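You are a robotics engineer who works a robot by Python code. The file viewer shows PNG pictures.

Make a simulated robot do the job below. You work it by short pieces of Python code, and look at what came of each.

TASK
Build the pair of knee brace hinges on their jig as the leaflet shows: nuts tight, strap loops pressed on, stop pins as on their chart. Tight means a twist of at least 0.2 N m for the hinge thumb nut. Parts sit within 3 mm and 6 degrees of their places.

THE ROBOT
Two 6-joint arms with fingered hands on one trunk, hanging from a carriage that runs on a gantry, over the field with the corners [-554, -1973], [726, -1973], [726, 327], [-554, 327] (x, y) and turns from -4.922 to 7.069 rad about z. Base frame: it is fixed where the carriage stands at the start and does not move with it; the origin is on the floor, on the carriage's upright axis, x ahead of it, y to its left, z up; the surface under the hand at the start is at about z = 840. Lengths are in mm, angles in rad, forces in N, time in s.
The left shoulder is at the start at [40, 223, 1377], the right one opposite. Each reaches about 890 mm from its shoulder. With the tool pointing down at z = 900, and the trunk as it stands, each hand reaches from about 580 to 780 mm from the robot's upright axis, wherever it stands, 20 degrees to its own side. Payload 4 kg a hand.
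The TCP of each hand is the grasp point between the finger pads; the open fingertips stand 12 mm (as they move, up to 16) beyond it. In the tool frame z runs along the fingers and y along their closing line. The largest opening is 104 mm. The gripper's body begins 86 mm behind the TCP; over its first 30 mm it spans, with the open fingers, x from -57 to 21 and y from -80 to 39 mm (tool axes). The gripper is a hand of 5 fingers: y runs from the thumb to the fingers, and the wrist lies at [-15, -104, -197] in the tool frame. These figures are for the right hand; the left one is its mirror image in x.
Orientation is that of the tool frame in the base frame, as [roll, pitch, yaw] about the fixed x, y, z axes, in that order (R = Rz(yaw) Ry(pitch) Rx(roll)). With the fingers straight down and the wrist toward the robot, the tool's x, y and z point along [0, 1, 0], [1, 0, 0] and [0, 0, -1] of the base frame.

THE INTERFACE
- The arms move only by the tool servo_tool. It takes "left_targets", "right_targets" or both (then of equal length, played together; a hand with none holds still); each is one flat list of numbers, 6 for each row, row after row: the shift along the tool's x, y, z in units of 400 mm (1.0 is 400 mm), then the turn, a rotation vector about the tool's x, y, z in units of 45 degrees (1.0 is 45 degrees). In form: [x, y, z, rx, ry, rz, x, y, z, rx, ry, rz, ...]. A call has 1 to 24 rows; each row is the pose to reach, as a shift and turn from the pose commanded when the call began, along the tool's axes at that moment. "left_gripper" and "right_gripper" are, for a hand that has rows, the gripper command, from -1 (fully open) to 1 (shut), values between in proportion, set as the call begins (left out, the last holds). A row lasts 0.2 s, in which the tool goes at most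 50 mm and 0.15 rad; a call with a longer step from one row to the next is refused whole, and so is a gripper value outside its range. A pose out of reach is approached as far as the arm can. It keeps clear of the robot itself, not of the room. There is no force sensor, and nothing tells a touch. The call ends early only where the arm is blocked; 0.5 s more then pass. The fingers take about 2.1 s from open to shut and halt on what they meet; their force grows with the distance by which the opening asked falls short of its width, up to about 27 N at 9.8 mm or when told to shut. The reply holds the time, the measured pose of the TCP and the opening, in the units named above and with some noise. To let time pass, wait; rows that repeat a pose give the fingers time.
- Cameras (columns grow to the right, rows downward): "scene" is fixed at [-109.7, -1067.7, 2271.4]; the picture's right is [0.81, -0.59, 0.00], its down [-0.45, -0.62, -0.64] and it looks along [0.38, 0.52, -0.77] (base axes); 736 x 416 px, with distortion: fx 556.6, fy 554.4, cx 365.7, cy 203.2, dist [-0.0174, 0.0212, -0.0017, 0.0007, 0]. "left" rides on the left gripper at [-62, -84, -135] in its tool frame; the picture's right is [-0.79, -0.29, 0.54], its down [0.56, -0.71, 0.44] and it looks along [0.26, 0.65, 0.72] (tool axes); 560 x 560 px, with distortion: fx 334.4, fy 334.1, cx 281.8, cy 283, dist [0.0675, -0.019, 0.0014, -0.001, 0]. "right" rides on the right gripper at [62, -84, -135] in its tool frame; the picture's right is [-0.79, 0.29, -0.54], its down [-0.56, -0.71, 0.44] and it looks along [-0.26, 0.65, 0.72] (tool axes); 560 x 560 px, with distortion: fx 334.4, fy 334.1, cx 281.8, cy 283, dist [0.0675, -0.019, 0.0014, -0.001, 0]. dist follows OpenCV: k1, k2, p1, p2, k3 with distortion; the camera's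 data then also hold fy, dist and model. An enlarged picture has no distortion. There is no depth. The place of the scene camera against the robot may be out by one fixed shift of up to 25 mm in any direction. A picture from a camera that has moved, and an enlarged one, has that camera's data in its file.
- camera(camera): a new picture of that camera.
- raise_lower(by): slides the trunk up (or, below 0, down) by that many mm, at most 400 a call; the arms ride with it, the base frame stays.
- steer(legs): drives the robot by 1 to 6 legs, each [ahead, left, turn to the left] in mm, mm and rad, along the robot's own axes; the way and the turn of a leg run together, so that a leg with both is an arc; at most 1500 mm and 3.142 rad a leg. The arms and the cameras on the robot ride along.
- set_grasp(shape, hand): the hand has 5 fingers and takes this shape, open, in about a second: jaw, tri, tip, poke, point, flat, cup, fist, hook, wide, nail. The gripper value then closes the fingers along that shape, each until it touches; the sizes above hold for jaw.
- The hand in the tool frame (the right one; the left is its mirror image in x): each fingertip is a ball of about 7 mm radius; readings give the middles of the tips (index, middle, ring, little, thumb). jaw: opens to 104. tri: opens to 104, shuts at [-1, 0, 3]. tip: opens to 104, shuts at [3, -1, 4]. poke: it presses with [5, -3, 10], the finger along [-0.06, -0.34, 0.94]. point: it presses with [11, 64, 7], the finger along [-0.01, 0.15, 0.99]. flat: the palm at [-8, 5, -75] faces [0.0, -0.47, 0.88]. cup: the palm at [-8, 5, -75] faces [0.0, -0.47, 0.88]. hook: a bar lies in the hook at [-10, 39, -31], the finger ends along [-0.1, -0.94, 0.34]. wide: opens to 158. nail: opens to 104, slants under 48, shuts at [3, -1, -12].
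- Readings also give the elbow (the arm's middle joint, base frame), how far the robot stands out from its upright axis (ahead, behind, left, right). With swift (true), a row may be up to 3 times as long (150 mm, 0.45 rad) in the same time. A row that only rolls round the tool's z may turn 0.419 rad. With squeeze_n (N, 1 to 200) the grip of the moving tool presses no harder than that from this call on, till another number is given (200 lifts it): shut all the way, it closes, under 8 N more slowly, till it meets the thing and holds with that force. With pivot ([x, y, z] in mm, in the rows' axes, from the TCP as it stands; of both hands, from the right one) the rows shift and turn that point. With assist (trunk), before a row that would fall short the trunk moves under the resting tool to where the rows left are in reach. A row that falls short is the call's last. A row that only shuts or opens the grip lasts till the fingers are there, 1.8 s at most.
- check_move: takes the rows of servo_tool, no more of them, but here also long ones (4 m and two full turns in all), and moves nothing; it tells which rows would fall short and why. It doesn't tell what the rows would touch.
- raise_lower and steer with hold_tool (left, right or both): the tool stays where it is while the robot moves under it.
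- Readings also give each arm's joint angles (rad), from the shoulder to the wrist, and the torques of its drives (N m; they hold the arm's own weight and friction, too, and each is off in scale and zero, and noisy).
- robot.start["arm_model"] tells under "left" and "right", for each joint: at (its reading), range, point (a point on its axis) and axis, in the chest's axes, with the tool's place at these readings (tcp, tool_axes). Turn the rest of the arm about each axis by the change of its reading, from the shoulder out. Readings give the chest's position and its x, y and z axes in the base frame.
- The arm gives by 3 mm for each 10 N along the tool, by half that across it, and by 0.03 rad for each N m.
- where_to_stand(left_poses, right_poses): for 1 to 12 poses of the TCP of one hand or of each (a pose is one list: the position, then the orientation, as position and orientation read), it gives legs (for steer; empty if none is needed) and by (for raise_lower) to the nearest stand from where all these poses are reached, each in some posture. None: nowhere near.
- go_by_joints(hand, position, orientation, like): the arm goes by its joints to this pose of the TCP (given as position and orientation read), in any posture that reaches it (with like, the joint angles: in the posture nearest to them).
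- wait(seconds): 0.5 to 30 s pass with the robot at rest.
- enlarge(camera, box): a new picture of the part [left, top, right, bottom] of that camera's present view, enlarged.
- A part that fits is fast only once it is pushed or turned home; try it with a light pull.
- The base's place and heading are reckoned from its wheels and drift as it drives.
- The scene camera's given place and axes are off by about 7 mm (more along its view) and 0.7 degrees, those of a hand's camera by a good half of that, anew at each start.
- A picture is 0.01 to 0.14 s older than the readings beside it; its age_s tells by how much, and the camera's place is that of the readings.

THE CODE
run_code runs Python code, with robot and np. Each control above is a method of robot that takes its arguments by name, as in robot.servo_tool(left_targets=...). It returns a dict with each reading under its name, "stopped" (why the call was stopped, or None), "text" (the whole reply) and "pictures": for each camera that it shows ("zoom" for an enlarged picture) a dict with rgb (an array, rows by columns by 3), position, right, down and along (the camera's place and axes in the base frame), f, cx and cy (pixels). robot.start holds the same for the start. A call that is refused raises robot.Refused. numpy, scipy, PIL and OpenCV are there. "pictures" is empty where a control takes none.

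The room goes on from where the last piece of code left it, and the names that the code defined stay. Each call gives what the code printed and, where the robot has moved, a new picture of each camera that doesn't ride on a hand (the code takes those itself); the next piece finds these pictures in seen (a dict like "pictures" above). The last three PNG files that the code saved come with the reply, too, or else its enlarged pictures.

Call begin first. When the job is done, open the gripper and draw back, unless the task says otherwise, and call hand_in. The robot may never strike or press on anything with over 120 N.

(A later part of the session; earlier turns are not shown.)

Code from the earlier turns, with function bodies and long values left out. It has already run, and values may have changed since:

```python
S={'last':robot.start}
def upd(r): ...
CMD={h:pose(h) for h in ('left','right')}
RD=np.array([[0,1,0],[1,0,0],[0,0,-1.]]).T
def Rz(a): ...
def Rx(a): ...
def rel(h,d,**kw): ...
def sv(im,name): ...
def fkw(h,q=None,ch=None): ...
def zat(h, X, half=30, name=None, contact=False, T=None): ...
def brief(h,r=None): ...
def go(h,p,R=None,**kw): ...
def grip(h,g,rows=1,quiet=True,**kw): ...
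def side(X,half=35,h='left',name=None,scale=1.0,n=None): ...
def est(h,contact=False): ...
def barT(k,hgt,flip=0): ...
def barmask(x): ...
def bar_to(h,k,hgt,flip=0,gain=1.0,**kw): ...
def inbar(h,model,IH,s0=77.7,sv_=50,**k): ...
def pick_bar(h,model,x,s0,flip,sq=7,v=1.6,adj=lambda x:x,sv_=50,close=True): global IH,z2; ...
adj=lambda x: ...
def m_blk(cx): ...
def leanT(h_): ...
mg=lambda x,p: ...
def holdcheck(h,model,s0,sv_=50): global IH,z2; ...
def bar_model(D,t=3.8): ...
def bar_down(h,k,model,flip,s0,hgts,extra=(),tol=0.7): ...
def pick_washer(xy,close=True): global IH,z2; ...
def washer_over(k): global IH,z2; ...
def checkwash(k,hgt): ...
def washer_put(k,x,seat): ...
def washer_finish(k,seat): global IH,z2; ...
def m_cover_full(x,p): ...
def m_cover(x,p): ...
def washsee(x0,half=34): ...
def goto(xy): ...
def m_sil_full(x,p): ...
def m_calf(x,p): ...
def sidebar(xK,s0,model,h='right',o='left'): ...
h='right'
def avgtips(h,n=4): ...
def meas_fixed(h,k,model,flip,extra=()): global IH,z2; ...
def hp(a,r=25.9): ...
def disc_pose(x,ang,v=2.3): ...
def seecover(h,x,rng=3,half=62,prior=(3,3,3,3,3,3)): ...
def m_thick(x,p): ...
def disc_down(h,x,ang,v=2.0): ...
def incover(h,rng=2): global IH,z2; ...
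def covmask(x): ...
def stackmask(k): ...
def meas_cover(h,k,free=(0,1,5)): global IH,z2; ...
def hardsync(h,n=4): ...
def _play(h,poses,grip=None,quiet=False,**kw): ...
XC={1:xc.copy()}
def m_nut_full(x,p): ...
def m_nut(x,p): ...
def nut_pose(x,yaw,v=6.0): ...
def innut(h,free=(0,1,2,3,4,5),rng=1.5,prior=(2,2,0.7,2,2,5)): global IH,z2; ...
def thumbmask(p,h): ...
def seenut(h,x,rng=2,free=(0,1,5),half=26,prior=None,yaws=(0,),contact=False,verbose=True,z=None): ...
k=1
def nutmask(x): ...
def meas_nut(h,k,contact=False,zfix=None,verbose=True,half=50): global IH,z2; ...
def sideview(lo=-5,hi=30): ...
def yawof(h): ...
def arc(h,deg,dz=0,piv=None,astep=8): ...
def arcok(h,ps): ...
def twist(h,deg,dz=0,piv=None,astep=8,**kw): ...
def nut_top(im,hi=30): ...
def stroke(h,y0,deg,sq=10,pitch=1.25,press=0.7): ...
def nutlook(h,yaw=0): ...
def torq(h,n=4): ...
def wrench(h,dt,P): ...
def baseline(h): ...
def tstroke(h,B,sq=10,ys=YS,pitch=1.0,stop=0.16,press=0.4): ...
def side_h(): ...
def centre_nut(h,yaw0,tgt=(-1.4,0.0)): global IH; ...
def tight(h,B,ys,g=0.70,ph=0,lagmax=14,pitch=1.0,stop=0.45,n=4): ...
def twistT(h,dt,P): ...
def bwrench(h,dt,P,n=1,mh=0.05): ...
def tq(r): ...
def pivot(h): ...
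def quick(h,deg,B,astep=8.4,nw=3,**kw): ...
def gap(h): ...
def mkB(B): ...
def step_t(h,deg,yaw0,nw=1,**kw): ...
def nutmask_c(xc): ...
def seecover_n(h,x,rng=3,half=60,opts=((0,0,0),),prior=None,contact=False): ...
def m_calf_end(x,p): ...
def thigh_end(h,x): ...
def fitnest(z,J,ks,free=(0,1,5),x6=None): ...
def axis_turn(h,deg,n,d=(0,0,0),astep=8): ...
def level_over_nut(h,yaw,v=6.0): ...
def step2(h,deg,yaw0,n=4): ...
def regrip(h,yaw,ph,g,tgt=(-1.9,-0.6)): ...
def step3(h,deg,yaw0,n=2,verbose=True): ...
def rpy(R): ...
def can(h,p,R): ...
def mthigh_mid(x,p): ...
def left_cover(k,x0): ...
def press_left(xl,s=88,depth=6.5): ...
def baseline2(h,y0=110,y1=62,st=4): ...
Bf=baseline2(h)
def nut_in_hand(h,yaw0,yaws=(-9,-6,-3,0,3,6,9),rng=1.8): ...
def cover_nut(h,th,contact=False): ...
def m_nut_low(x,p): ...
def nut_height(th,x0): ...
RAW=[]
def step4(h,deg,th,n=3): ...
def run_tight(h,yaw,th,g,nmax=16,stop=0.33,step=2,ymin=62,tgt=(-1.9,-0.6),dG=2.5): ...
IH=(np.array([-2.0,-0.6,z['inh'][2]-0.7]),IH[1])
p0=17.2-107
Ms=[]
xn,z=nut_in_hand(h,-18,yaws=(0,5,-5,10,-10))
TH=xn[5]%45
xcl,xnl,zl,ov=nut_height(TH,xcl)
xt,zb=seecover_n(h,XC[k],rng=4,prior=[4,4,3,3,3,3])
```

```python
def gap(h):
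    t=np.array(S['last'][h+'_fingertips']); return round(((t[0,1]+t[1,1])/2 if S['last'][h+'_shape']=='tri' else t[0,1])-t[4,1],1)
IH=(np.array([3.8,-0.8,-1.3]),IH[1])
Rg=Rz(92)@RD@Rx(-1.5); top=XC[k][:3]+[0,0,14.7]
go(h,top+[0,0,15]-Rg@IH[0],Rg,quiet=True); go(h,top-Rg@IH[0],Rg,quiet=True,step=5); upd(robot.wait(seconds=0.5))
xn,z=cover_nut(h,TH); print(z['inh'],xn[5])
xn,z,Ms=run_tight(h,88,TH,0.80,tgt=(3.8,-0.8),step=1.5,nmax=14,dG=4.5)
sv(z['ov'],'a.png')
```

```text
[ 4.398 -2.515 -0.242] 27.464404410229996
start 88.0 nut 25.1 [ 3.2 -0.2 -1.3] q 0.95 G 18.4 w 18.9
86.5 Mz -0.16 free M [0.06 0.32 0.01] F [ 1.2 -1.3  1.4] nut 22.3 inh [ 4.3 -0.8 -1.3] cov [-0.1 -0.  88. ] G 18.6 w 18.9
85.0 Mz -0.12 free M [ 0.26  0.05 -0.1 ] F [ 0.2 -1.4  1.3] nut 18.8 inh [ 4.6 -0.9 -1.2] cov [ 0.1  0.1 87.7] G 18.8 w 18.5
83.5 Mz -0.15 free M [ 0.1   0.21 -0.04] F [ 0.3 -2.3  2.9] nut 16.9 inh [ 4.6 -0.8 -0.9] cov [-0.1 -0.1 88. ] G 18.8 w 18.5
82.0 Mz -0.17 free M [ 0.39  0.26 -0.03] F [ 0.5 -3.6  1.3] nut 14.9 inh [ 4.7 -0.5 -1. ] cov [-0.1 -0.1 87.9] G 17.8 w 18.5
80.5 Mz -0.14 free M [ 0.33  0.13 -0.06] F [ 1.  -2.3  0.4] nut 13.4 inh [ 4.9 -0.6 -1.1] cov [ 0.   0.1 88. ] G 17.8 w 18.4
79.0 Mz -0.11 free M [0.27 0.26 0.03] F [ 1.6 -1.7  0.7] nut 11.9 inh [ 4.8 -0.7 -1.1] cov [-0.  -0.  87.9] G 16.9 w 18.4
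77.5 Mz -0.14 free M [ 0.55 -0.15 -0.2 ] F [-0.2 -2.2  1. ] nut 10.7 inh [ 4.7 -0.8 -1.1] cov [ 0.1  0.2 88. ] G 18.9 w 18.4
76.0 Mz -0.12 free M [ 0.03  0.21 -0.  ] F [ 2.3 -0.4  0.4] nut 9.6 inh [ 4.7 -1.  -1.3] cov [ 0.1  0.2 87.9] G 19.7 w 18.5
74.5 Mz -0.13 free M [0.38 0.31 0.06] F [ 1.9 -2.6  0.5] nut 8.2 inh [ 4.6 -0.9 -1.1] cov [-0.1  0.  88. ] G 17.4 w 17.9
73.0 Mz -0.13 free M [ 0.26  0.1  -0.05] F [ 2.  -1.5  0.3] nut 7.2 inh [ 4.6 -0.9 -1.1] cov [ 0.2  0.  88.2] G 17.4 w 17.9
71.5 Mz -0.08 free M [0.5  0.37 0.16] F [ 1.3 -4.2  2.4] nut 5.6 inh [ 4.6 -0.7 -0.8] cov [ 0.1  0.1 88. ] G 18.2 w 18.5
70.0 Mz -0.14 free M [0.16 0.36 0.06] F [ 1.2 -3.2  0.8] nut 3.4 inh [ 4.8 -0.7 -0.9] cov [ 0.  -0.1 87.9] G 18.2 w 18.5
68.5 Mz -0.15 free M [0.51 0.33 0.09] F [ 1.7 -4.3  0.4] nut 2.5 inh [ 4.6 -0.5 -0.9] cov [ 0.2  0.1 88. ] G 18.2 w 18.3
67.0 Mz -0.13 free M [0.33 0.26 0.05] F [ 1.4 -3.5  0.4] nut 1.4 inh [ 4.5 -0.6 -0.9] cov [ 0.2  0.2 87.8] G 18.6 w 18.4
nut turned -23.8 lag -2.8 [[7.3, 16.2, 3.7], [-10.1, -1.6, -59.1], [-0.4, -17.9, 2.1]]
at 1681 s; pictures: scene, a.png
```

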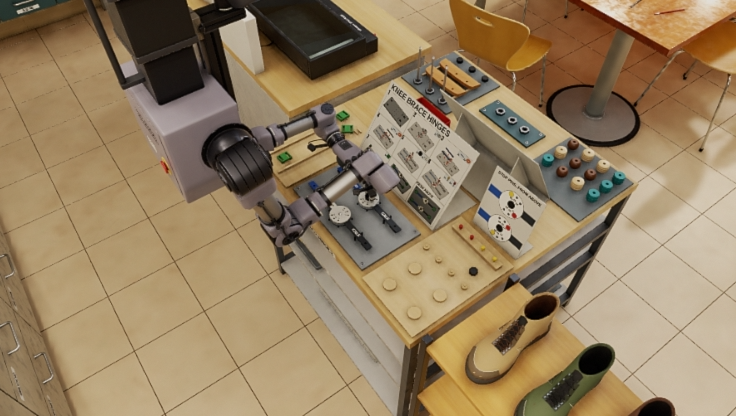

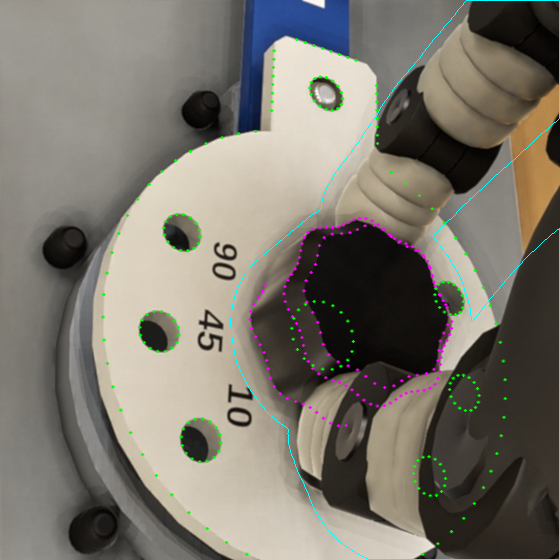

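```python
def stroke2(h,th,g,alpha=-15,step=5,tgt=(4.0,-0.8),stop=0.3,n=2,dG=4.5):
    grip(h,0.25); y=th-alpha; y=y+45*np.floor((111-y)/45)
    xn=regrip(h,y,th,g,tgt); t0=xn[5]; y0=yawof(h); G0=gap(h); Ms=[]
    while yawof(h)-step>=61.9:
        xn,z,m=step4(h,-step,xn[5]-step*0.4,n); Ms.append(m)
        lag=xn[5]-t0-(yawof(h)-y0)
        if lag>9 or gap(h)<G0-dG or abs(z['inh'][0]-tgt[0])>3 or np.mean(Ms[-2:])<-stop or np.abs(z['xc'][3:5]).max()>2.5: break
    print('== turned',round(xn[5]-t0,1),'lag',round(lag,1),'mean Mz',np.mean(Ms).round(3)); return xn,z,lag,Ms
TOT=0
for i in range(2):
    xn,z,lag,Ms=stroke2(h,xn[5]%45,0.80)
    if lag>9 or np.mean(Ms[-2:])<-0.25: break
sv(z['ov'],'a.png')
```

```text
start 106.4 nut 3.1 [ 7.2 -1.  -1.3] q 0.39 G 11.7 w 15.8
101.4 Mz 0.01 free M [0.3  0.77 0.34] F [-3.3 -5.1  1. ] nut -1.8 inh [ 5.8 -2.8 -0.2] cov [-4.8  0.9 87.6] G 11.5 w 15.6
== turned -4.9 lag 0.1 mean Mz 0.013
start 103.2 nut 40.0 [ 2.6  1.  -1.3] q 0.35 G 14.3 w 17.6
98.2 Mz -0.03 free M [0.26 0.76 0.31] F [-6.3 -4.8  1.8] nut 47.9 inh [ 5.9 -1.3 -0. ] cov [ 0.3  1.8 88.4] G 12.0 w 17.2
== turned 7.9 lag 12.9 mean Mz -0.026
at 1706 s; pictures: scene, a.png
```

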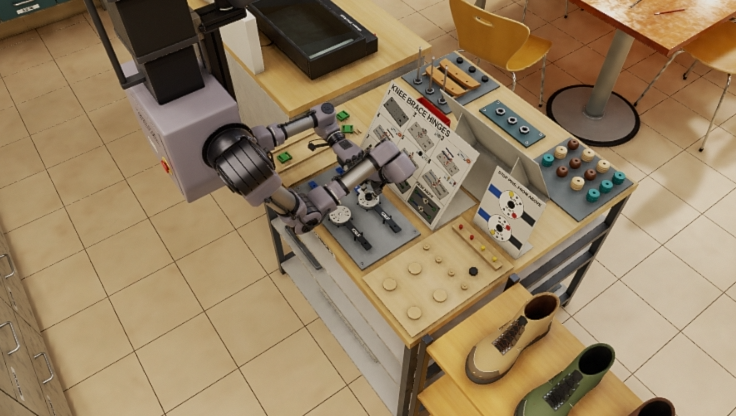

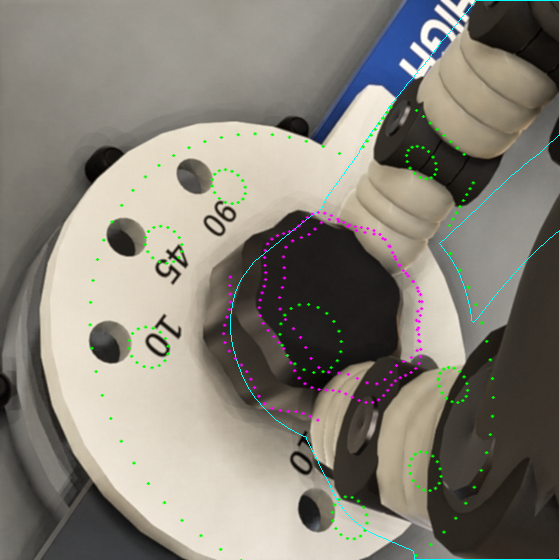

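```python
for g in (0.7,0.6,0.5,0.25): grip(h,g)
brief(h); rel(h,[0,0,25],quiet=True,step=6); upd(robot.wait(seconds=0.5))
xt,zb=seecover_n(h,XC[k],rng=6,opts=((0,0,0),(-4,0,0),(-4,0,3),(-4,0,-3)),prior=[6,6,3,5,3,4]); print(xt-XC[k])
zl=side(XC[k][:3]+[0,0,-5],50); brief('left')
sv(np.hstack([zb['ov'],zl['up']]),'a.png')
```

```text
right t 1717.6 cmd [ 560.4 -122.3  887.2] fk-cmd [-1.3 -0.7 -1.1] [-0.   0.2 -0.2] w 37.7  
cover [ 555.87 -124.09  873.99   -0.      0.06   89.72] q 0.91
[-0.157 -1.235  0.184 -0.004  0.064  0.96 ]
left t 1720.4 cmd [563.3 -36.9 864.7] fk-cmd [1.4 0.7 4.1] [-0.5 -0.6 -0.3] w 0.0
at 1720 s; pictures: scene, a.png
```

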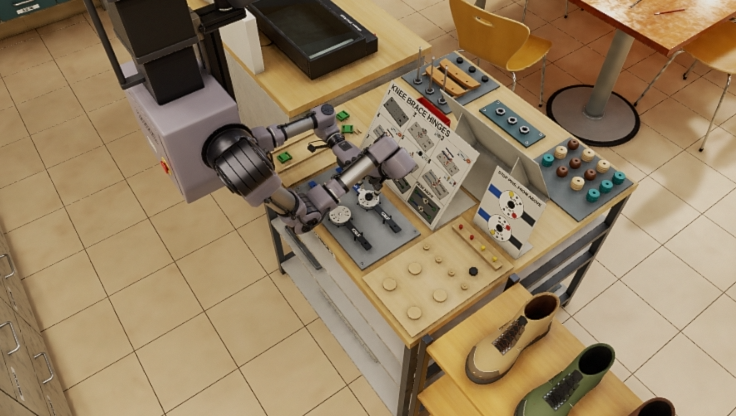

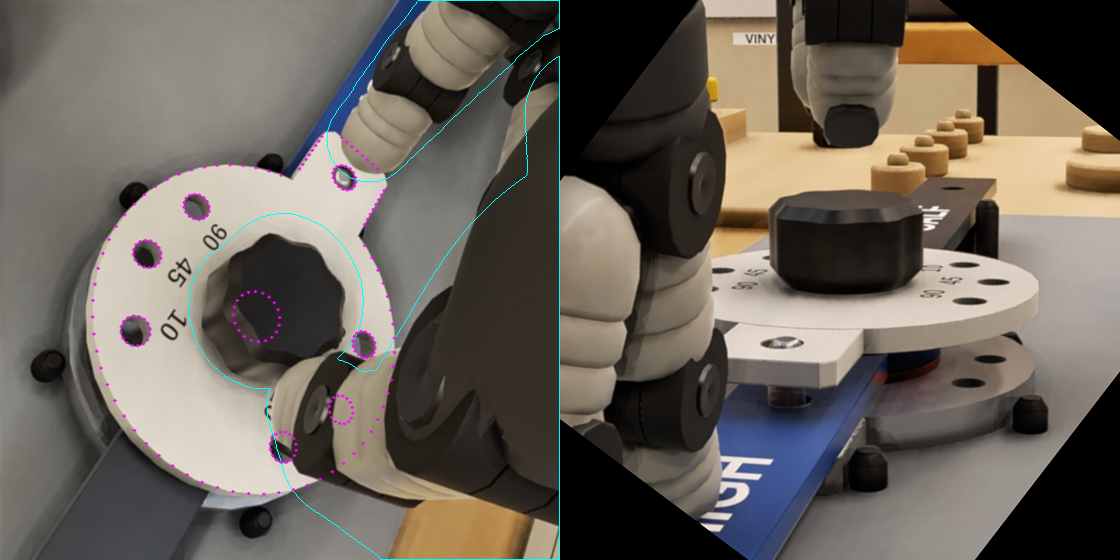

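```python
XC[k]=np.r_[xt[:3],0,0,xt[5]]
twist(h,90-yawof(h),piv=CMD[h][0])
ti=np.array([7.6,25.9,3.8]); Rg=CMD[h][1]; top=XC[k][:3]+[0,0,14.7]
p=top+[-2.5,0,7+4]-Rg@ti
print(can(h,p-[0,0,10],Rg)[:100])
go(h,p-[3,0,0],Rg,quiet=True,step=8)
B0=[]
for i in range(3): rel(h,[1,0,0],quiet=True); B0.append(torq(h,3))
b=np.mean(B0[1:],0)
def F_now(n=3):
    L=[tq(S['last'])]+[tq(upd(robot.wait(seconds=0.5))) for i in range(n-1)]
    P=est(h)[0]+est(h)[1]@ti-[0,0,6]
    return [bwrench(h,l-b,P,1,mh=0.02)[0][:3].round(1).tolist() for l in L]
for dz in (-4,-2,-2,-1.5):
    rel(h,[0,0,dz],quiet=True,step=1); print('down',F_now(2),(fkw(h)[0]-CMD[h][0]).round(1),S['last']['right_fingertips'][0])
for i in range(6):
    rel(h,[0.9,0,0],quiet=True); print('drag',F_now(3),(fkw(h)[0]-CMD[h][0]).round(1),S['last']['right_fingertips'][0])
zl=side(XC[k][:3]+[0,0,10],35); sv(zl['up'],'a.png')
```

```text
every row is in reach
down [[0.1, 0.1, -0.2], [-0.1, -0.3, 0.3]] [-0.4 -0.6 -0.8] [8.4, 25.3, 4.2]
down [[1.6, -0.1, -4.1], [0.9, -0.3, -3.7]] [-0.2 -0.1  1. ] [8.4, 25.3, 4.2]
down [[2.4, -0.2, -9.2], [1.7, -0.4, -8.3]] [0.5 0.5 2.9] [8.4, 25.3, 4.2]
down [[1.5, 0.2, -11.5], [1.9, 0.1, -12.6]] [0.3 0.9 4.7] [7.9, 24.8, 3.7]
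drag [[2.4, 0.7, -10.9], [1.3, -0.4, -10.7], [1.8, 0.2, -13.9]] [ 1.3 -0.1  5.3] [7.7, 25.3, 3.8]
drag [[3.3, -0.2, -13.1], [2.1, -0.7, -12.9], [1.4, 0.0, -11.3]] [0.1 0.3 4.4] [7.7, 25.3, 3.8]
drag [[2.6, -0.2, -11.5], [2.5, -0.6, -12.2], [1.5, -0.0, -11.4]] [0.6 0.5 4.3] [7.8, 25.1, 4.1]
drag [[1.5, -0.6, -11.9], [0.9, 0.2, -11.3], [1.8, -0.8, -12.1]] [-0.2  0.1  4.1] [7.9, 25.5, 4.4]
drag [[3.5, -0.6, -11.9], [2.6, 0.4, -12.5], [2.5, 0.4, -12.2]] [0.7 0.2 4.8] [7.9, 25.5, 4.4]
drag [[2.8, -0.4, -11.6], [2.4, 0.5, -12.7], [1.4, -0.5, -11.5]] [0.3 0.1 4.8] [7.9, 25.5, 4.4]
at 1747 s; pictures: scene, a.png
```

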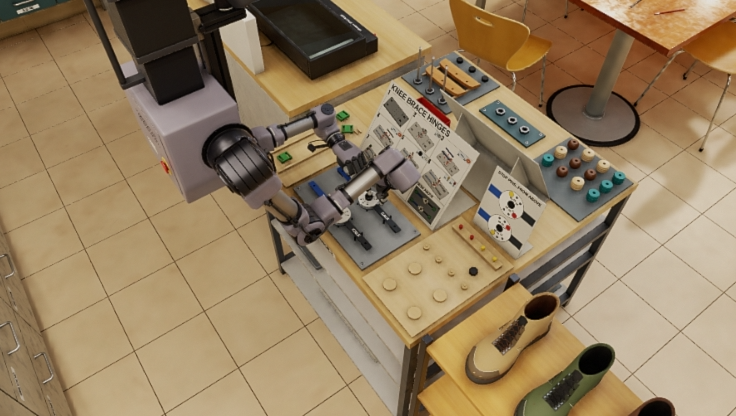

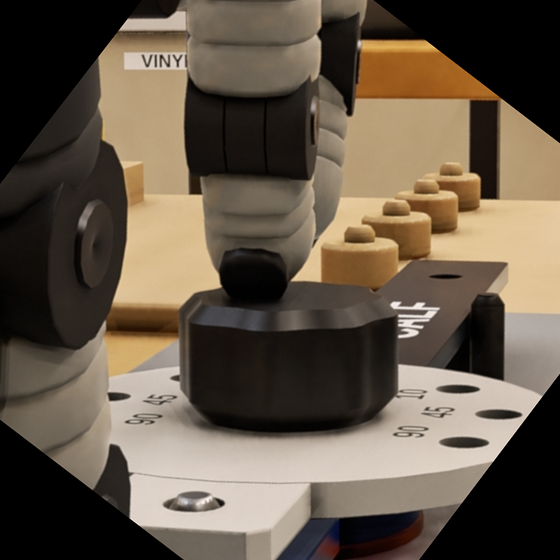

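```python
rel(h,[0,0,12],quiet=True,step=3)
pc=XC[k][:3]+[0,24,11.3]
go(h,pc+[0,0,14]-Rg@ti,Rg,quiet=True,step=8); go(h,pc+[0,0,1.5]-Rg@ti,Rg,quiet=True,step=4)
B0=[]
for i in range(2): rel(h,[0,0,-0.7],quiet=True); B0.append(torq(h,3))
b=np.mean(B0,0)
def F_now(n=3):
    L=[tq(S['last'])]+[tq(upd(robot.wait(seconds=0.5))) for i in range(n-1)]
    P=est(h)[0]+est(h)[1]@(ti-[0,6,0])
    return [bwrench(h,l-b,P,1,mh=0.02)[0][:3].round(1).tolist() for l in L]
for dy in (-4,-2,-2,-1.5):
    rel(h,[0,dy,0],quiet=True,step=1); print('in',F_now(2),(fkw(h)[0]-CMD[h][0]).round(1),S['last']['right_fingertips'][0])
for i in range(4):
    rel(h,[0,0,-0.7],quiet=True); print('down',F_now(3),(fkw(h)[0]-CMD[h][0]).round(1),S['last']['right_fingertips'][0])
for i in range(4):
    rel(h,[0,0,0.9],quiet=True); print('up',F_now(3),(fkw(h)[0]-CMD[h][0]).round(1),S['last']['right_fingertips'][0])
xn,z=cover_nut(h,45) if False else (None,zat(h,XC[k][:3]+[0,8,8],35))
sv(z['rgb'],'a.png')
```

```text
in [[-0.2, 0.1, -0.2], [-0.1, 0.2, -0.4]] [ 0.3  0.  -0.6] [7.9, 25.5, 4.4]
in [[-0.5, -0.6, -0.1], [0.1, -0.3, -0.1]] [-0.4  0.3 -0.7] [7.9, 25.5, 4.4]
in [[0.6, -1.5, -0.6], [-0.0, -2.1, -0.2]] [-0.1  1.  -0.2] [8.2, 26.7, 5.0]
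in [[0.3, -3.2, -0.3], [-0.2, -4.0, 0.0]] [-0.5  1.1  0. ] [7.9, 27.1, 3.4]
down [[0.1, -4.4, -0.9], [0.2, -5.2, -0.0], [0.2, -5.0, 0.1]] [-0.5  2.  -0.1] [8.5, 26.2, 3.5]
down [[0.4, -5.5, 0.1], [0.7, -5.2, -0.7], [0.9, -5.8, -0.2]] [0.3 1.4 0.2] [8.5, 25.9, 4.4]
down [[0.3, -5.5, -0.7], [0.4, -4.9, -1.3], [-0.3, -5.0, 0.5]] [0.1 1.5 0.7] [8.5, 25.9, 4.4]
down [[0.3, -4.8, -1.4], [-0.1, -4.7, -1.1], [-0.1, -4.7, -1.5]] [-0.1  1.6  0.4] [8.5, 25.9, 4.4]
up [[0.4, -4.8, -0.8], [-0.5, -4.8, -0.4], [-0.4, -4.6, -0.3]] [-0.5  1.4  0.2] [8.7, 26.3, 3.9]
up [[0.4, -4.5, -0.1], [-0.7, -4.8, 0.9], [0.3, -4.9, 0.5]] [0.1 0.9 0. ] [8.7, 26.3, 3.9]
up [[-0.0, -4.7, 1.2], [-0.3, -4.4, 1.1], [-0.2, -4.8, 1.6]] [-0.1  1.5 -0.2] [8.7, 26.3, 3.9]
up [[0.1, -4.6, 0.9], [0.2, -4.8, 1.0], [-0.2, -5.2, 2.3]] [-0.5  1.1 -0.8] [8.5, 27.2, 4.0]
at 1774 s; pictures: scene, a.png
```

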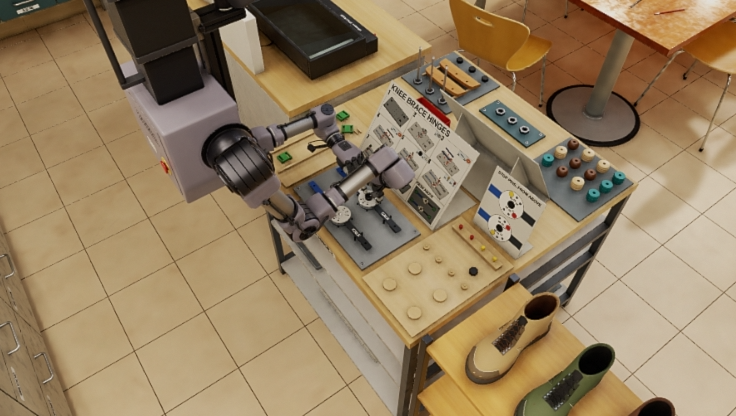

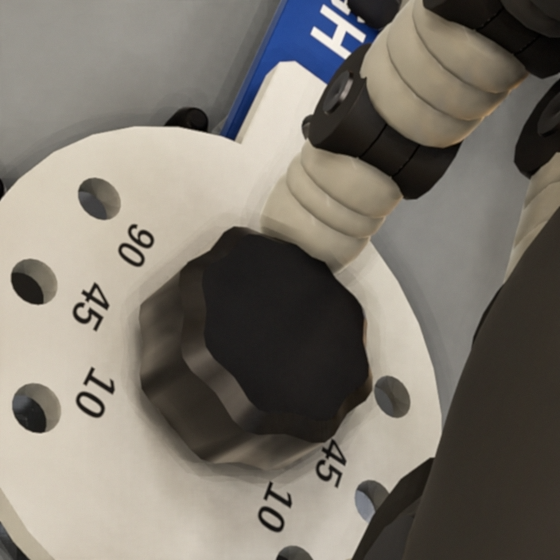

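```python
rel(h,[0,8,0],quiet=True,step=2); rel(h,[0,0,18],quiet=True,step=6)
xt,zb=seecover_n(h,XC[k],rng=3,prior=[4,4,3,3,3,3]); XC[k]=np.r_[xt[:3],0,0,xt[5]]
IH=(np.array([3.8,-0.8,-1.3]),IH[1]); Rg=Rz(92)@RD@Rx(-1.5); top=XC[k][:3]+[0,0,14.7]
go(h,top+[0,0,15]-Rg@IH[0],Rg,quiet=True); go(h,top-Rg@IH[0],Rg,quiet=True,step=5); upd(robot.wait(seconds=0.5))
xn,z=nut_in_hand(h,0,yaws=(0,5,-5,10,-10,15,-15,20)); print(xn[5],S['q'],z['inh'])
def centre2(h,th,tgt):
    for it in range(3):
        xn,z=cover_nut(h,th); th=xn[5]; e=z['inh']-np.r_[tgt,z['inh'][2]]
        if np.hypot(*e[:2])<0.5: break
        d=CMD[h][1]@e; d[2]=0; rel(h,d,quiet=True); upd(robot.wait(seconds=0.5))
    print('centred',z['inh'].round(1),'nut',round(th,1),z['q']); return xn,z
def stroke3(h,th,g,alpha=-32,step=2,tgt=(3.8,-0.8),stop=0.3,n=2,ymax=111,ymin=61.9,lagmax=17):
    if S['last'][h+'_width']<30: grip(h,0.25)
    y=th-alpha; y=y+45*np.floor((ymax-y)/45); twist(h,y+3-yawof(h),astep=8.4); twist(h,-3)
    xn,z=centre2(h,th,tgt); t0=xn[5]; y0=yawof(h); Ms=[]; lag=0
    for gg in (0.68,g):
        grip(h,gg,squeeze_n=200); xn,z=cover_nut(h,xn[5]); print('closed',gg,'nut',round(xn[5],1),'inh',z['inh'].round(1),'cov',z['xc'][3:].round(1),'G',round(gap(h)-15.5,1),'w',S['last'][h+'_width'])
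        if gap(h)-15.5<14 or abs(z['inh'][0]-tgt[0])>2.5 or np.abs(z['xc'][3:5]).max()>1.5: grip(h,0.25); print('bad close'); return xn,z,99,Ms
    G0=gap(h)
    while yawof(h)-step>=ymin:
        xn,z,m=step4(h,-step,xn[5],n); Ms.append(m); lag=xn[5]-t0-(yawof(h)-y0)
        if lag>lagmax or gap(h)<G0-3.5 or abs(z['inh'][0]-tgt[0])>2.8 or np.mean(Ms[-3:])<-stop or np.abs(z['xc'][3:5]).max()>1.8: break
    print('== turned',round(xn[5]-t0,1),'lag',round(lag,1),'last Mz',np.mean(Ms[-3:]).round(3)); grip(h,0.25); return xn,z,lag,Ms
xn,z,lag,Ms=stroke3(h,xn[5]%45,0.84)
sv(z['ov'],'a.png')
```

```text
cover [ 556.28 -123.64  873.57    0.06    0.05   89.44] q 0.97
2.013672829702387 0.87248322147651 [ 3.324 -1.325 -1.314]
centred [ 4.3 -1.1 -0.7] nut 2.0 (np.float64(0.99), np.float64(0.92))
closed 0.68 nut 2.2 inh [ 3.4 -0.6 -1.1] cov [-0.  -0.  89.5] G 18.3 w 21.1
closed 0.84 nut 3.2 inh [ 3.2 -0.6 -1.1] cov [ 0.  -0.1 89.8] G 17.2 w 18.3
77.0 Mz -0.05 free M [0.22 0.29 0.11] F [ 1.4 -1.2  1.2] nut 1.7 inh [ 3.6 -0.6 -1.1] cov [-0.1 -0.  88.9] G 16.8 w 18.3
75.0 Mz -0.07 free M [0.28 0.35 0.13] F [ 2.4 -0.9  0.1] nut 1.1 inh [ 3.7 -0.7 -1.1] cov [ 0.   0.  88.6] G 16.8 w 18.3
73.0 Mz -0.07 free M [ 0.01  0.08 -0.02] F [ 1.5 -0.5  0.4] nut 0.4 inh [ 3.8 -0.8 -1.2] cov [ 0.   0.1 88.6] G 16.8 w 18.2
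71.0 Mz -0.07 free M [ 0.44 -0.01 -0.03] F [ 0.5 -2.1  1.1] nut -0.6 inh [ 3.9 -0.9 -1.2] cov [ 0.1  0.2 88.2] G 16.8 w 18.2
69.0 Mz -0.13 free M [ 0.19  0.06 -0.08] F [ 0.9 -1.2  1.1] nut -1.8 inh [ 4.2 -0.9 -1.2] cov [ 0.   0.  88.2] G 16.9 w 17.9
67.0 Mz -0.2 free M [ 0.15  0.12 -0.11] F [-0.2  0.2  0.9] nut -2.9 inh [ 4.  -1.  -1.2] cov [ 0.2  0.1 88. ] G 16.9 w 17.8
65.0 Mz -0.22 free M [ 0.18  0.19 -0.1 ] F [0.8 0.2 1.1] nut -4.2 inh [ 4.  -1.1 -1.2] cov [ 0.3  0.1 87.8] G 16.8 w 17.8
63.0 Mz -0.24 free M [ 0.16  0.34 -0.04] F [2.  0.1 1.4] nut -5.7 inh [ 4.1 -1.1 -1.2] cov [ 0.2 -0.  87.6] G 16.8 w 17.8
== turned -7.7 lag 8.3 last Mz -0.219
at 1805 s; pictures: scene, a.png
```

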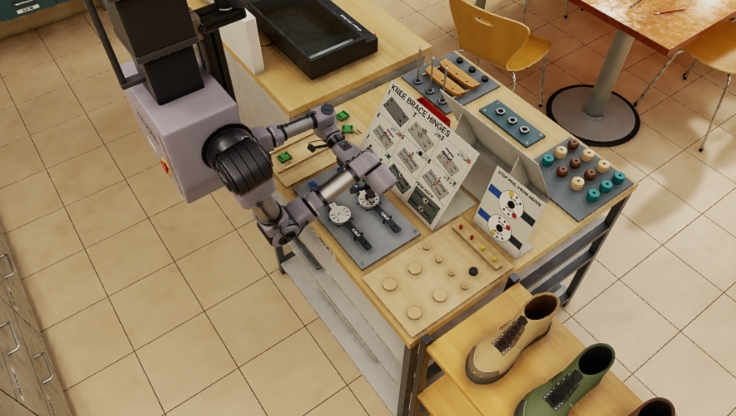

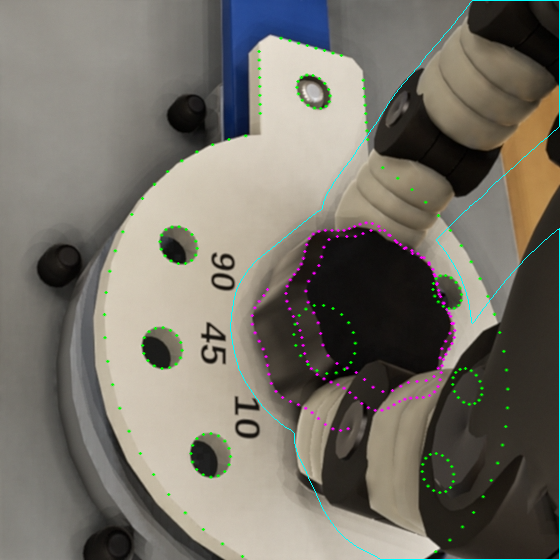

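```python
xn,z=cover_nut(h,-5); print(xn[5],z['xc'][5])
xn,z,lag,Ms=stroke3(h,xn[5]%45,0.86,alpha=-28,ymax=114,stop=0.33,lagmax=13)
sv(z['ov'],'a.png')
```

```text
-5.459418032564231 88.36518388900807
centred [ 3.4 -0.8 -0.5] nut 40.0 (np.float64(0.99), np.float64(0.9))
closed 0.68 nut 39.7 inh [ 4.  -0.8 -0.4] cov [ 0.1  0.1 88.4] G 18.2 w 21.5
closed 0.86 nut 39.4 inh [ 4.  -0.9 -0.4] cov [ 0.1  0.1 88.4] G 16.3 w 18.9
110.5 Mz -0.09 free M [ 0.04 -0.01 -0.1 ] F [-1.1  0.9 -0.1] nut 38.4 inh [ 4.  -1.  -0.5] cov [ 0.2  0.1 88. ] G 16.2 w 17.7
108.5 Mz -0.18 free M [-0.01  0.3  -0.03] F [ 1.9  0.5 -2.1] nut 37.5 inh [ 4.5 -1.  -0.5] cov [ 0.3  0.1 87.6] G 16.3 w 17.6
106.5 Mz -0.17 free M [ 0.15  0.11 -0.16] F [ 0.2  0.5 -1.5] nut 36.7 inh [ 4.4 -1.1 -0.5] cov [ 0.3  0.1 87.6] G 16.3 w 17.6
104.5 Mz -0.25 free M [ 0.12  0.06 -0.24] F [-1.   0.5  0.5] nut 35.6 inh [ 4.5 -1.2 -0.4] cov [ 0.2 -0.  87.5] G 17.0 w 17.7
102.5 Mz -0.27 free M [ 0.31 -0.12 -0.39] F [-1.7  0.  -0.8] nut 33.7 inh [ 4.8 -1.3 -0.7] cov [ 0.1  0.1 87.5] G 17.3 w 17.7
100.5 Mz -0.22 free M [ 0.33  0.22 -0.17] F [-0.8 -1.1 -0.8] nut 31.8 inh [ 4.7 -1.2 -0.7] cov [ 0.1  0.1 87.3] G 17.3 w 17.7
98.5 Mz -0.27 free M [ 0.09  0.04 -0.26] F [-0.1 -0.   0.6] nut 29.8 inh [ 5.  -1.2 -0.5] cov [ 0.2  0.1 87.1] G 17.3 w 17.7
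96.5 Mz -0.22 free M [ 0.15 -0.2  -0.34] F [-2.   0.3  1.1] nut 28.2 inh [ 4.9 -1.4 -0.5] cov [-0.   0.1 87. ] G 17.3 w 17.7
94.5 Mz -0.28 free M [ 0.41  0.05 -0.29] F [-2.1 -1.5  1.1] nut 26.9 inh [ 4.7 -1.2 -0.4] cov [ 0.   0.1 86.9] G 17.3 w 17.7
92.5 Mz -0.25 free M [-0.14  0.21 -0.13] F [-0.3  1.2 -0.7] nut 25.8 inh [ 4.8 -1.4 -0.6] cov [ 0.1  0.1 86.8] G 17.8 w 17.7
90.5 Mz -0.33 free M [ 0.15  0.07 -0.3 ] F [ 1.3 -0.5 -1.9] nut 24.5 inh [ 5.  -1.4 -0.7] cov [ 0.2  0.1 86.6] G 17.8 w 17.7
88.5 Mz -0.24 free M [ 0.07  0.24 -0.12] F [ 0.4  1.2 -0.3] nut 21.6 inh [ 5.2 -1.5 -0.5] cov [ 0.2  0.2 86.6] G 17.8 w 17.7
86.5 Mz -0.25 free M [ 0.03  0.11 -0.2 ] F [-1.   1.5 -0.3] nut 19.0 inh [ 5.4 -1.5 -0.4] cov [ 0.3 -0.1 86.7] G 17.5 w 18.1
84.5 Mz -0.27 free M [ 0.43 -0.11 -0.33] F [-1.8 -1.3 -0.8] nut 17.7 inh [ 5.3 -1.5 -0.5] cov [ 0.3 -0.  86.7] G 17.6 w 18.1
82.5 Mz -0.27 free M [ 0.1   0.05 -0.25] F [-0.5  0.9 -1.3] nut 16.5 inh [ 5.2 -1.5 -0.5] cov [-0.2 -0.2 86.8] G 17.6 w 18.1
80.5 Mz -0.23 free M [ 0.04  0.14 -0.16] F [ 0.2  1.2 -1.6] nut 15.3 inh [ 5.2 -1.5 -0.5] cov [-0.1 -0.1 86.9] G 17.6 w 18.1
78.5 Mz -0.03 free M [0.47 0.04 0.01] F [-8.8 -0.1  3. ] nut 11.4 inh [ 5.9 -1.2 -0.8] cov [ 6.8  0.5 90.4] G 15.4 w 18.0
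== turned -28.6 lag 5.4 last Mz -0.178
at 1836 s; pictures: scene, a.png
```

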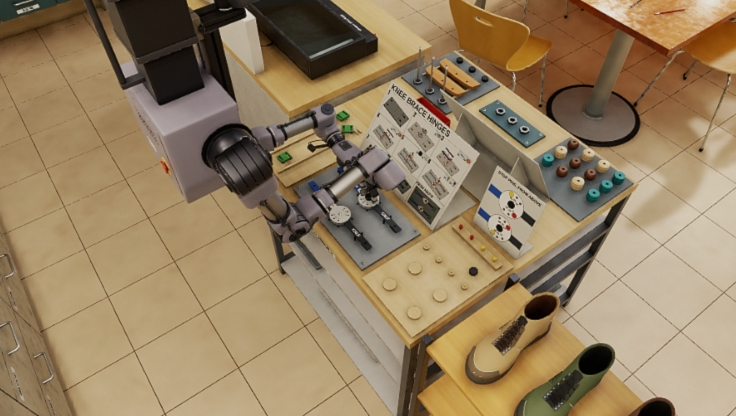

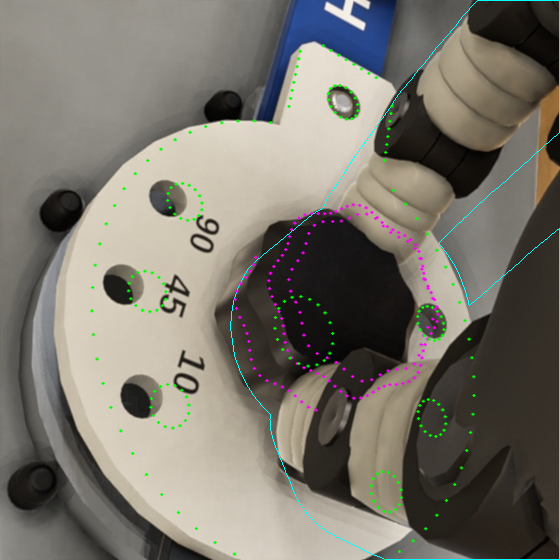

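```python
rel(h,[0,0,22],quiet=True,step=6); upd(robot.wait(seconds=0.5))
xt,zb=seecover_n(h,XC[k],rng=6,opts=((0,0,0),(-4,0,0),(-4,0,3),(-4,0,-3)),prior=[6,6,3,5,3,4]); print(xt-XC[k])
xn,z=seenut(h,np.r_[xt[:3]+[0,0,14.7],0,0,12],yaws=(-15,-7,0,7,15,22))
xcl,xnl,zl,ov=nut_height(xn[5],xcl)
print(np.array([r[1][:,6] for r in RAW[-15:-1]]).mean(0), np.array([r[1][:,6] for r in RAW if r[1].shape[0]==3][-14:]).mean(0))
sv(np.hstack([zb['ov'],ov]),'a.png')
```

```text
cover [ 556.34 -124.41  873.59   -0.01   -0.07   88.5 ] q 0.97
[ 0.059 -0.765  0.019 -0.011 -0.072 -0.946]
fit [ 556.87 -124.85  888.29    0.      0.     16.26] n 132 good 0.89 med 0.093
fit [ 555.78 -123.11  872.44    0.11    0.27   88.32] n 112 good 0.98 med 0.037
fit [ 556.04 -123.04  887.31    0.11    0.27   15.87   14.71] n 102 good 0.97 med 0.031
top above cover 14.87 bottom ring above cover 0.17
[0.261 0.221] [0.103 0.091 0.082]
at 1840 s; pictures: scene, a.png
```

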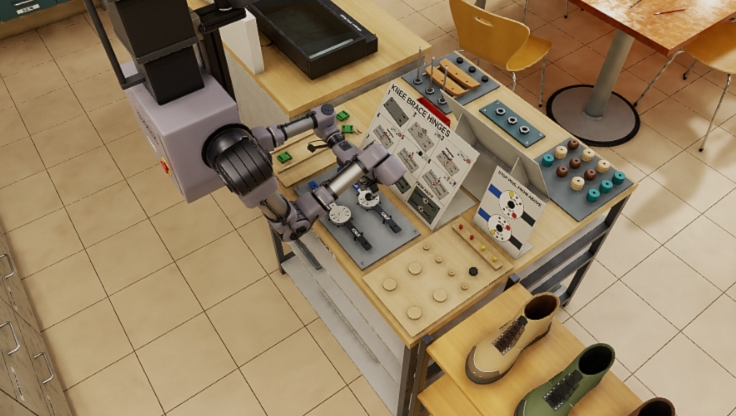

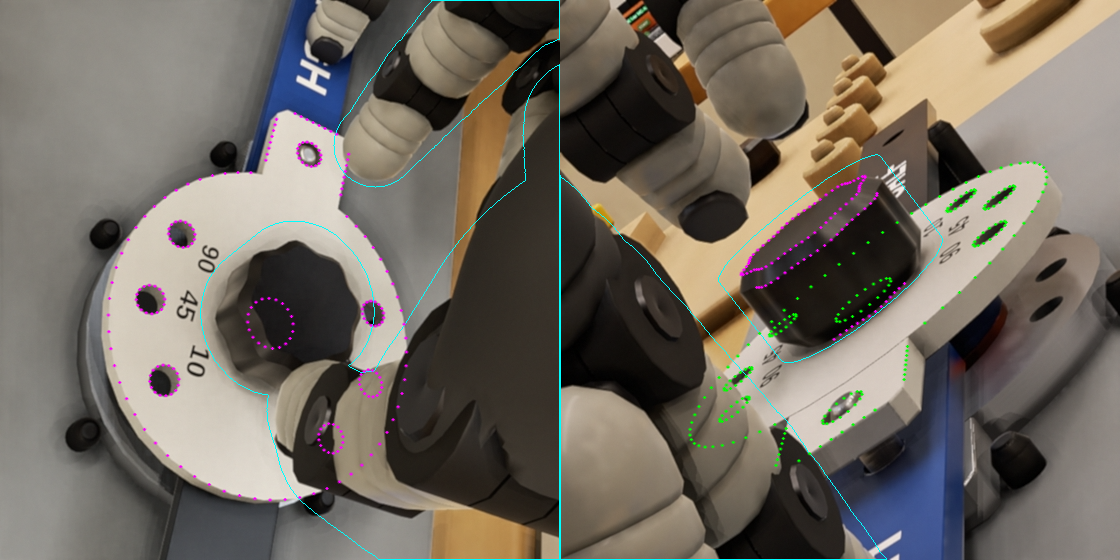

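```python
XC[k]=np.r_[xt[:3],0,0,xt[5]]
def hold_test(h,th,g=0.86,alpha=-31,wind=(2,2,1.5,1.5),tgt=(3.6,-0.8),ymax=111,T=4):
    y=th-alpha; y=y+45*np.floor((ymax-y)/45); twist(h,y+3-yawof(h),astep=8.4); twist(h,-3)
    xn,z=centre2(h,th,tgt)
    for gg in (0.68,g):
        grip(h,gg,squeeze_n=200); xn,z=cover_nut(h,xn[5]); print('closed',gg,'nut-cover',round(xn[5]-z['xc'][5],1),'inh',z['inh'].round(1),'cov',z['xc'][3:].round(1),'G',round(gap(h)-15.5,1))
        if gap(h)-15.5<14 or abs(z['inh'][0]-tgt[0])>2.5 or np.abs(z['xc'][3:5]).max()>1.5: grip(h,0.25); print('bad close'); return xn,z
    for d in wind:
        xn,z,m=step4(h,-d,xn[5],2); print('   nut-cover',round(xn[5]-z['xc'][5],2))
    for i in range(T):
        L=[tq(upd(robot.wait(seconds=0.5))) for j in range(4)]; d=np.mean(L,0)-Bf(yawof(h)); xn,z=cover_nut(h,xn[5])
        print('hold Mz',bwrench(h,d,pivot(h),4)[0][5].round(3),'tau7',d[6].round(3),'nut-cover',round(xn[5]-z['xc'][5],2),'cover yaw',z['xc'][5].round(2))
    return xn,z
Rg=CMD[h][1]; top=XC[k][:3]+[0,0,14.7]; go(h,top-Rg@IH[0],Rg,quiet=True,step=5); upd(robot.wait(seconds=0.5))
xn,z=hold_test(h,16.2); sv(z['ov'],'a.png')
```

```text
centred [ 3.7 -1.1 -0.7] nut 16.4 (np.float64(0.99), np.float64(0.93))
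closed 0.68 nut-cover -72.6 inh [ 3.3 -1.5 -0.9] cov [ 0.1  0.  88.5] G 18.6
closed 0.86 nut-cover -72.4 inh [ 3.2 -1.1 -0.8] cov [ 0.2 -0.  88.5] G 16.3
90.2 Mz -0.07 free M [0.14 0.21 0.03] F [ 2.6 -0.4  0.4] nut 16.6 inh [ 3.2 -1.3 -0.8] cov [ 0.3  0.1 88.6] G 16.3 w 17.4
   nut-cover -71.97
88.2 Mz -0.09 free M [ 0.33 -0.13 -0.17] F [-0.1 -1.1  1.1] nut 16.2 inh [ 3.1 -1.3 -0.7] cov [ 0.1 -0.1 88.3] G 16.3 w 17.3
   nut-cover -72.07
86.7 Mz -0.1 free M [0.23 0.28 0.04] F [ 2.1 -0.6 -2. ] nut 15.6 inh [ 3.3 -1.3 -0.8] cov [ 0.2 -0.1 88.1] G 17.0 w 17.3
   nut-cover -72.49
85.2 Mz -0.21 free M [ 0.22  0.16 -0.14] F [ 1.2 -1.   0.5] nut 15.1 inh [ 3.7 -1.3 -0.6] cov [ 0.2 -0.1 87.8] G 17.0 w 17.3
   nut-cover -72.71
hold Mz -0.174 tau7 0.135 nut-cover -73.54 cover yaw 87.63
hold Mz -0.138 tau7 0.098 nut-cover -73.69 cover yaw 87.71
hold Mz -0.118 tau7 0.093 nut-cover -74.05 cover yaw 87.77
hold Mz -0.1 tau7 0.068 nut-cover -74.06 cover yaw 88.04
at 1866 s; pictures: scene, a.png
```

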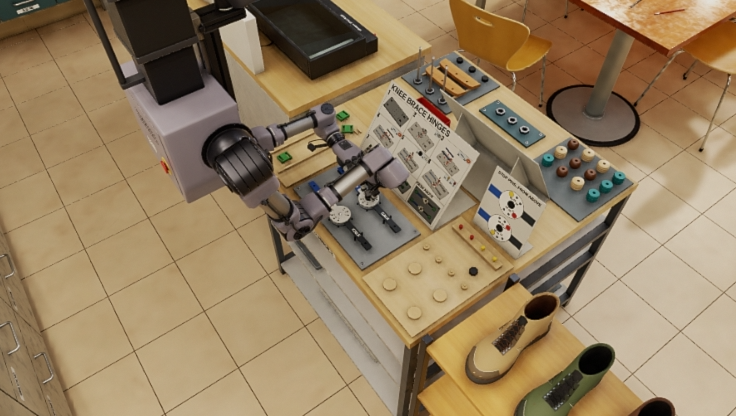

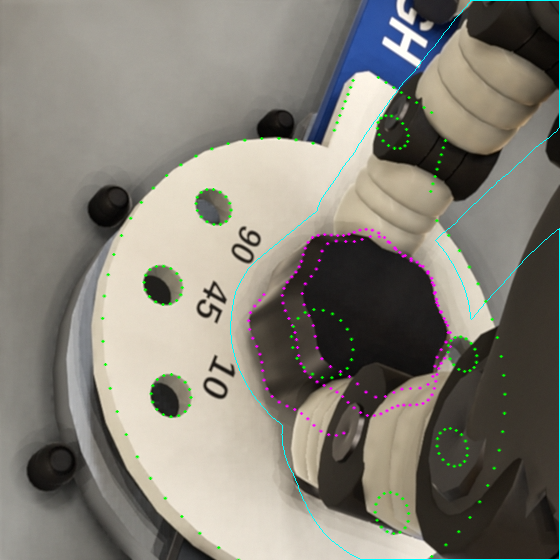

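```python
def turn_on(h,xn,step=1.5,tgt=(3.6,-0.9),amax=-20.5,ymin=61.9,n=2,stop=0.36,nmax=40):
    Ms=[]; t0=xn[5]; G0=gap(h); stall=0
    for i in range(nmax):
        al=(xn[5]-yawof(h)+45)%45-45
        if yawof(h)-step<ymin: print('range end'); break
        d=-step if al<amax-step*0.6 else -0.3
        stall=stall+1 if d>-1 else 0
        xn,z,m=step4(h,d,xn[5],n); Ms.append(m)
        if gap(h)<G0-2.5 or abs(z['inh'][0]-tgt[0])>2.2 or np.abs(z['xc'][3:5]).max()>1.3: print('ABORT'); break
        if np.mean(Ms[-3:])<-stop or stall>=4: print('done'); break
        e=z['inh'][0]-tgt[0]
        if abs(e)>0.5: dd=CMD[h][1]@[0.6*e,0,0]; dd[2]=0; rel(h,dd,quiet=True)
    print('== turned',round(xn[5]-t0,1),'alpha',round((xn[5]-yawof(h)+45)%45-45,1),'last Mz',np.round(Ms[-6:],2)); return xn,z,Ms
xn,z,Ms=turn_on(h,xn); grip(h,0.25); sv(z['ov'],'a.png')
```

```text
83.7 Mz -0.13 free M [ 0.04  0.23 -0.01] F [ 2.2 -1.3 -1.3] nut 13.9 inh [ 3.7 -1.4 -0.6] cov [ 0.3  0.  87.9] G 16.1 w 17.2
82.2 Mz -0.18 free M [ 0.04  0.2  -0.07] F [ 2.7 -0.4 -0.7] nut 14.2 inh [ 3.5 -1.5 -0.5] cov [ 0.1 -0.1 88.1] G 16.1 w 17.2
80.7 Mz -0.16 free M [-0.18  0.56  0.13] F [ 3.6  0.3 -0.2] nut 13.7 inh [ 3.5 -1.6 -0.5] cov [ 0.2 -0.  88. ] G 16.6 w 17.1
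79.2 Mz -0.19 free M [0.58 0.44 0.06] F [ 2.6 -3.1 -0.7] nut 13.1 inh [ 3.5 -1.4 -0.4] cov [ 0.2  0.1 87.8] G 16.3 w 17.2
78.9 Mz -0.24 free M [0.58 0.42 0.  ] F [ 3.1 -3.5 -2.7] nut 13.2 inh [ 3.5 -1.4 -0.6] cov [ 0.2  0.2 88. ] G 17.6 w 16.9
78.6 Mz -0.19 free M [0.71 0.49 0.09] F [ 3.  -4.1 -2.5] nut 12.6 inh [ 3.6 -1.3 -0.6] cov [ 0.2  0.2 87.8] G 17.6 w 16.9
78.3 Mz -0.24 free M [ 0.3   0.41 -0.02] F [ 2.4 -2.5 -1.7] nut 12.1 inh [ 4.  -1.4 -0.7] cov [ 0.1 -0.  87.8] G 17.0 w 16.9
78.0 Mz -0.24 free M [ 0.57  0.27 -0.08] F [ 1.4 -4.3 -1.7] nut 11.6 inh [ 4.  -1.4 -0.7] cov [ 0.1 -0.1 87.6] G 17.0 w 16.9
done
== turned -2.4 alpha -21.4 last Mz [-0.16 -0.19 -0.24 -0.19 -0.24 -0.24]
at 1877 s; pictures: scene, a.png
```

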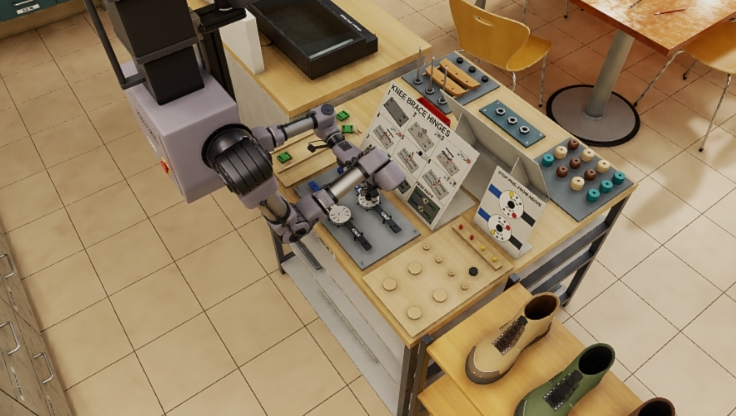

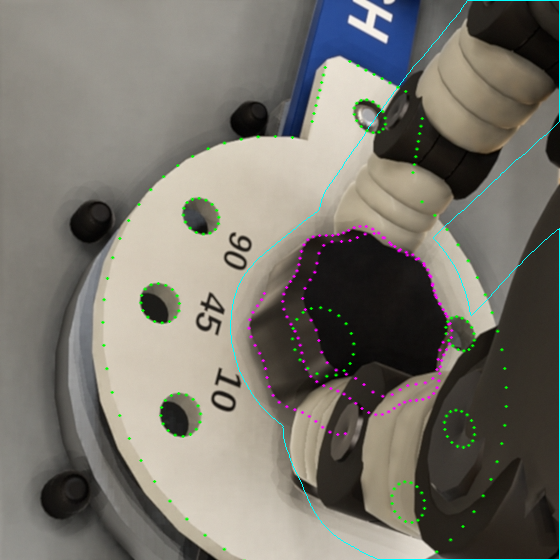

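```python
def close_at(h,th,g,alpha=-29,tgt=(3.6,-0.9),ymax=114):
    y=th-alpha; y=y+45*np.floor((ymax-y)/45); twist(h,y+1.5-yawof(h),astep=8.4); twist(h,-1.5)
    xn,z=centre2(h,th,tgt)
    for gg in (0.68,g):
        grip(h,gg,squeeze_n=200); xn,z=cover_nut(h,xn[5]); print('closed',gg,'nut-cover',round(xn[5]-z['xc'][5],1),'inh',z['inh'].round(1),'cov',z['xc'][3:].round(1),'G',round(gap(h)-15.5,1))
        if gap(h)-15.5<14 or abs(z['inh'][0]-tgt[0])>2.2 or np.abs(z['xc'][3:5]).max()>1.3: grip(h,0.25); raise RuntimeError('bad close')
    return xn,z
xn,z=cover_nut(h,11.6)
xn,z=close_at(h,xn[5],0.92)
xn,z,Ms=turn_on(h,xn,step=1.5,amax=-18,tgt=(3.8,-0.9)); grip(h,0.25); sv(z['ov'],'a.png')
```

```text
centred [ 3.3 -1.2 -0.6] nut 12.2 (np.float64(0.98), np.float64(0.92))
closed 0.68 nut-cover -76.9 inh [ 3.7 -1.2 -0.4] cov [ 0.1 -0.  88.4] G 18.8
closed 0.92 nut-cover -76.7 inh [ 3.2 -1.  -0.4] cov [ 0.1 -0.  88.5] G 16.9
84.6 Mz -0.06 free M [ 0.27  0.01 -0.05] F [ 2.2 -0.2 -0.1] nut 11.5 inh [ 3.3 -1.1 -0.3] cov [ 0.2 -0.  88.3] G 17.7 w 17.2
83.1 Mz -0.11 free M [0.13 0.4  0.1 ] F [ 4.5  0.3 -2.2] nut 11.5 inh [ 3.5 -1.1 -0.4] cov [ 0.2 -0.  88.1] G 17.7 w 17.2
81.6 Mz -0.13 free M [0.07 0.51 0.13] F [ 3.9  1.2 -3. ] nut 11.3 inh [ 3.4 -1.2 -0.5] cov [ 0.  -0.3 88.1] G 17.4 w 17.2
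80.1 Mz -0.2 free M [ 0.35 -0.04 -0.21] F [ 1.2 -0.6 -2.5] nut 10.6 inh [ 3.7 -1.3 -0.5] cov [ 0.1 -0.1 87.6] G 17.4 w 17.2
78.6 Mz -0.22 free M [ 0.16  0.19 -0.12] F [ 2.1 -1.4 -2. ] nut 10.4 inh [ 3.6 -1.3 -0.6] cov [ 0.2 -0.  87.7] G 17.4 w 17.2
77.1 Mz -0.2 free M [0.28 0.41 0.03] F [ 2.6 -1.9 -0.3] nut 9.6 inh [ 3.8 -1.2 -0.4] cov [ 0.2  0.  87.6] G 17.9 w 17.2
75.6 Mz -0.3 free M [ 0.2   0.15 -0.21] F [ 1.3 -2.   0.2] nut 9.0 inh [ 3.8 -1.2 -0.4] cov [ 0.2  0.1 87.5] G 17.9 w 17.3
74.1 Mz -0.3 free M [ 0.2   0.31 -0.13] F [ 2.1 -2.3 -1.6] nut 8.1 inh [ 3.8 -1.2 -0.5] cov [ 0.  -0.1 87.4] G 17.9 w 17.3
72.6 Mz -0.27 free M [ 0.2   0.02 -0.24] F [ 1.2 -2.2 -2.2] nut 7.1 inh [ 3.8 -1.2 -0.5] cov [ 0.1 -0.  87.3] G 18.4 w 17.3
71.1 Mz -0.31 free M [ 0.76  0.15 -0.16] F [ 0.6 -5.9 -1.7] nut 6.7 inh [ 3.7 -1.  -0.5] cov [ 0.1  0.1 87.3] G 18.4 w 17.3
69.6 Mz -0.33 free M [ 0.22  0.48 -0.05] F [ 2.8 -2.8 -2.6] nut 6.0 inh [ 3.7 -1.2 -0.5] cov [ 0.1  0.1 87.2] G 18.4 w 17.3
69.3 Mz -0.34 free M [-0.01  0.19 -0.24] F [ 1.  -1.8  0.3] nut 5.3 inh [ 3.8 -1.2 -0.4] cov [ 0.2  0.2 87.2] G 17.6 w 17.3
67.8 Mz -0.37 free M [ 0.39  0.19 -0.23] F [ 0.2 -4.  -1.5] nut 3.9 inh [ 3.9 -1.1 -0.5] cov [ 0.   0.1 87.2] G 17.6 w 17.3
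66.3 Mz -0.35 free M [ 0.35  0.08 -0.26] F [ 0.2 -3.2 -1.2] nut 2.9 inh [ 4.  -1.2 -0.5] cov [ 0.1  0.2 87.1] G 17.6 w 17.3
66.0 Mz -0.33 free M [ 0.19  0.03 -0.29] F [ 0.1 -2.4 -1.7] nut 1.8 inh [ 4.3 -1.2 -0.5] cov [ 0.1  0.3 87.1] G 17.8 w 17.3
64.5 Mz -0.34 free M [ 0.39  0.29 -0.14] F [ 1.3 -3.4 -2.1] nut -0.2 inh [ 4.5 -1.2 -0.6] cov [-0.  0. 87.] G 18.8 w 17.3
63.0 Mz -0.32 free M [ 0.11  0.44 -0.09] F [ 1.2 -1.9 -1. ] nut -1.3 inh [ 4.3 -1.3 -0.5] cov [ 0.   0.1 86.9] G 18.3 w 17.3
range end
== turned -13.1 alpha -19.4 last Mz [-0.34 -0.37 -0.35 -0.33 -0.34 -0.32]
at 1907 s; pictures: scene, a.png
```

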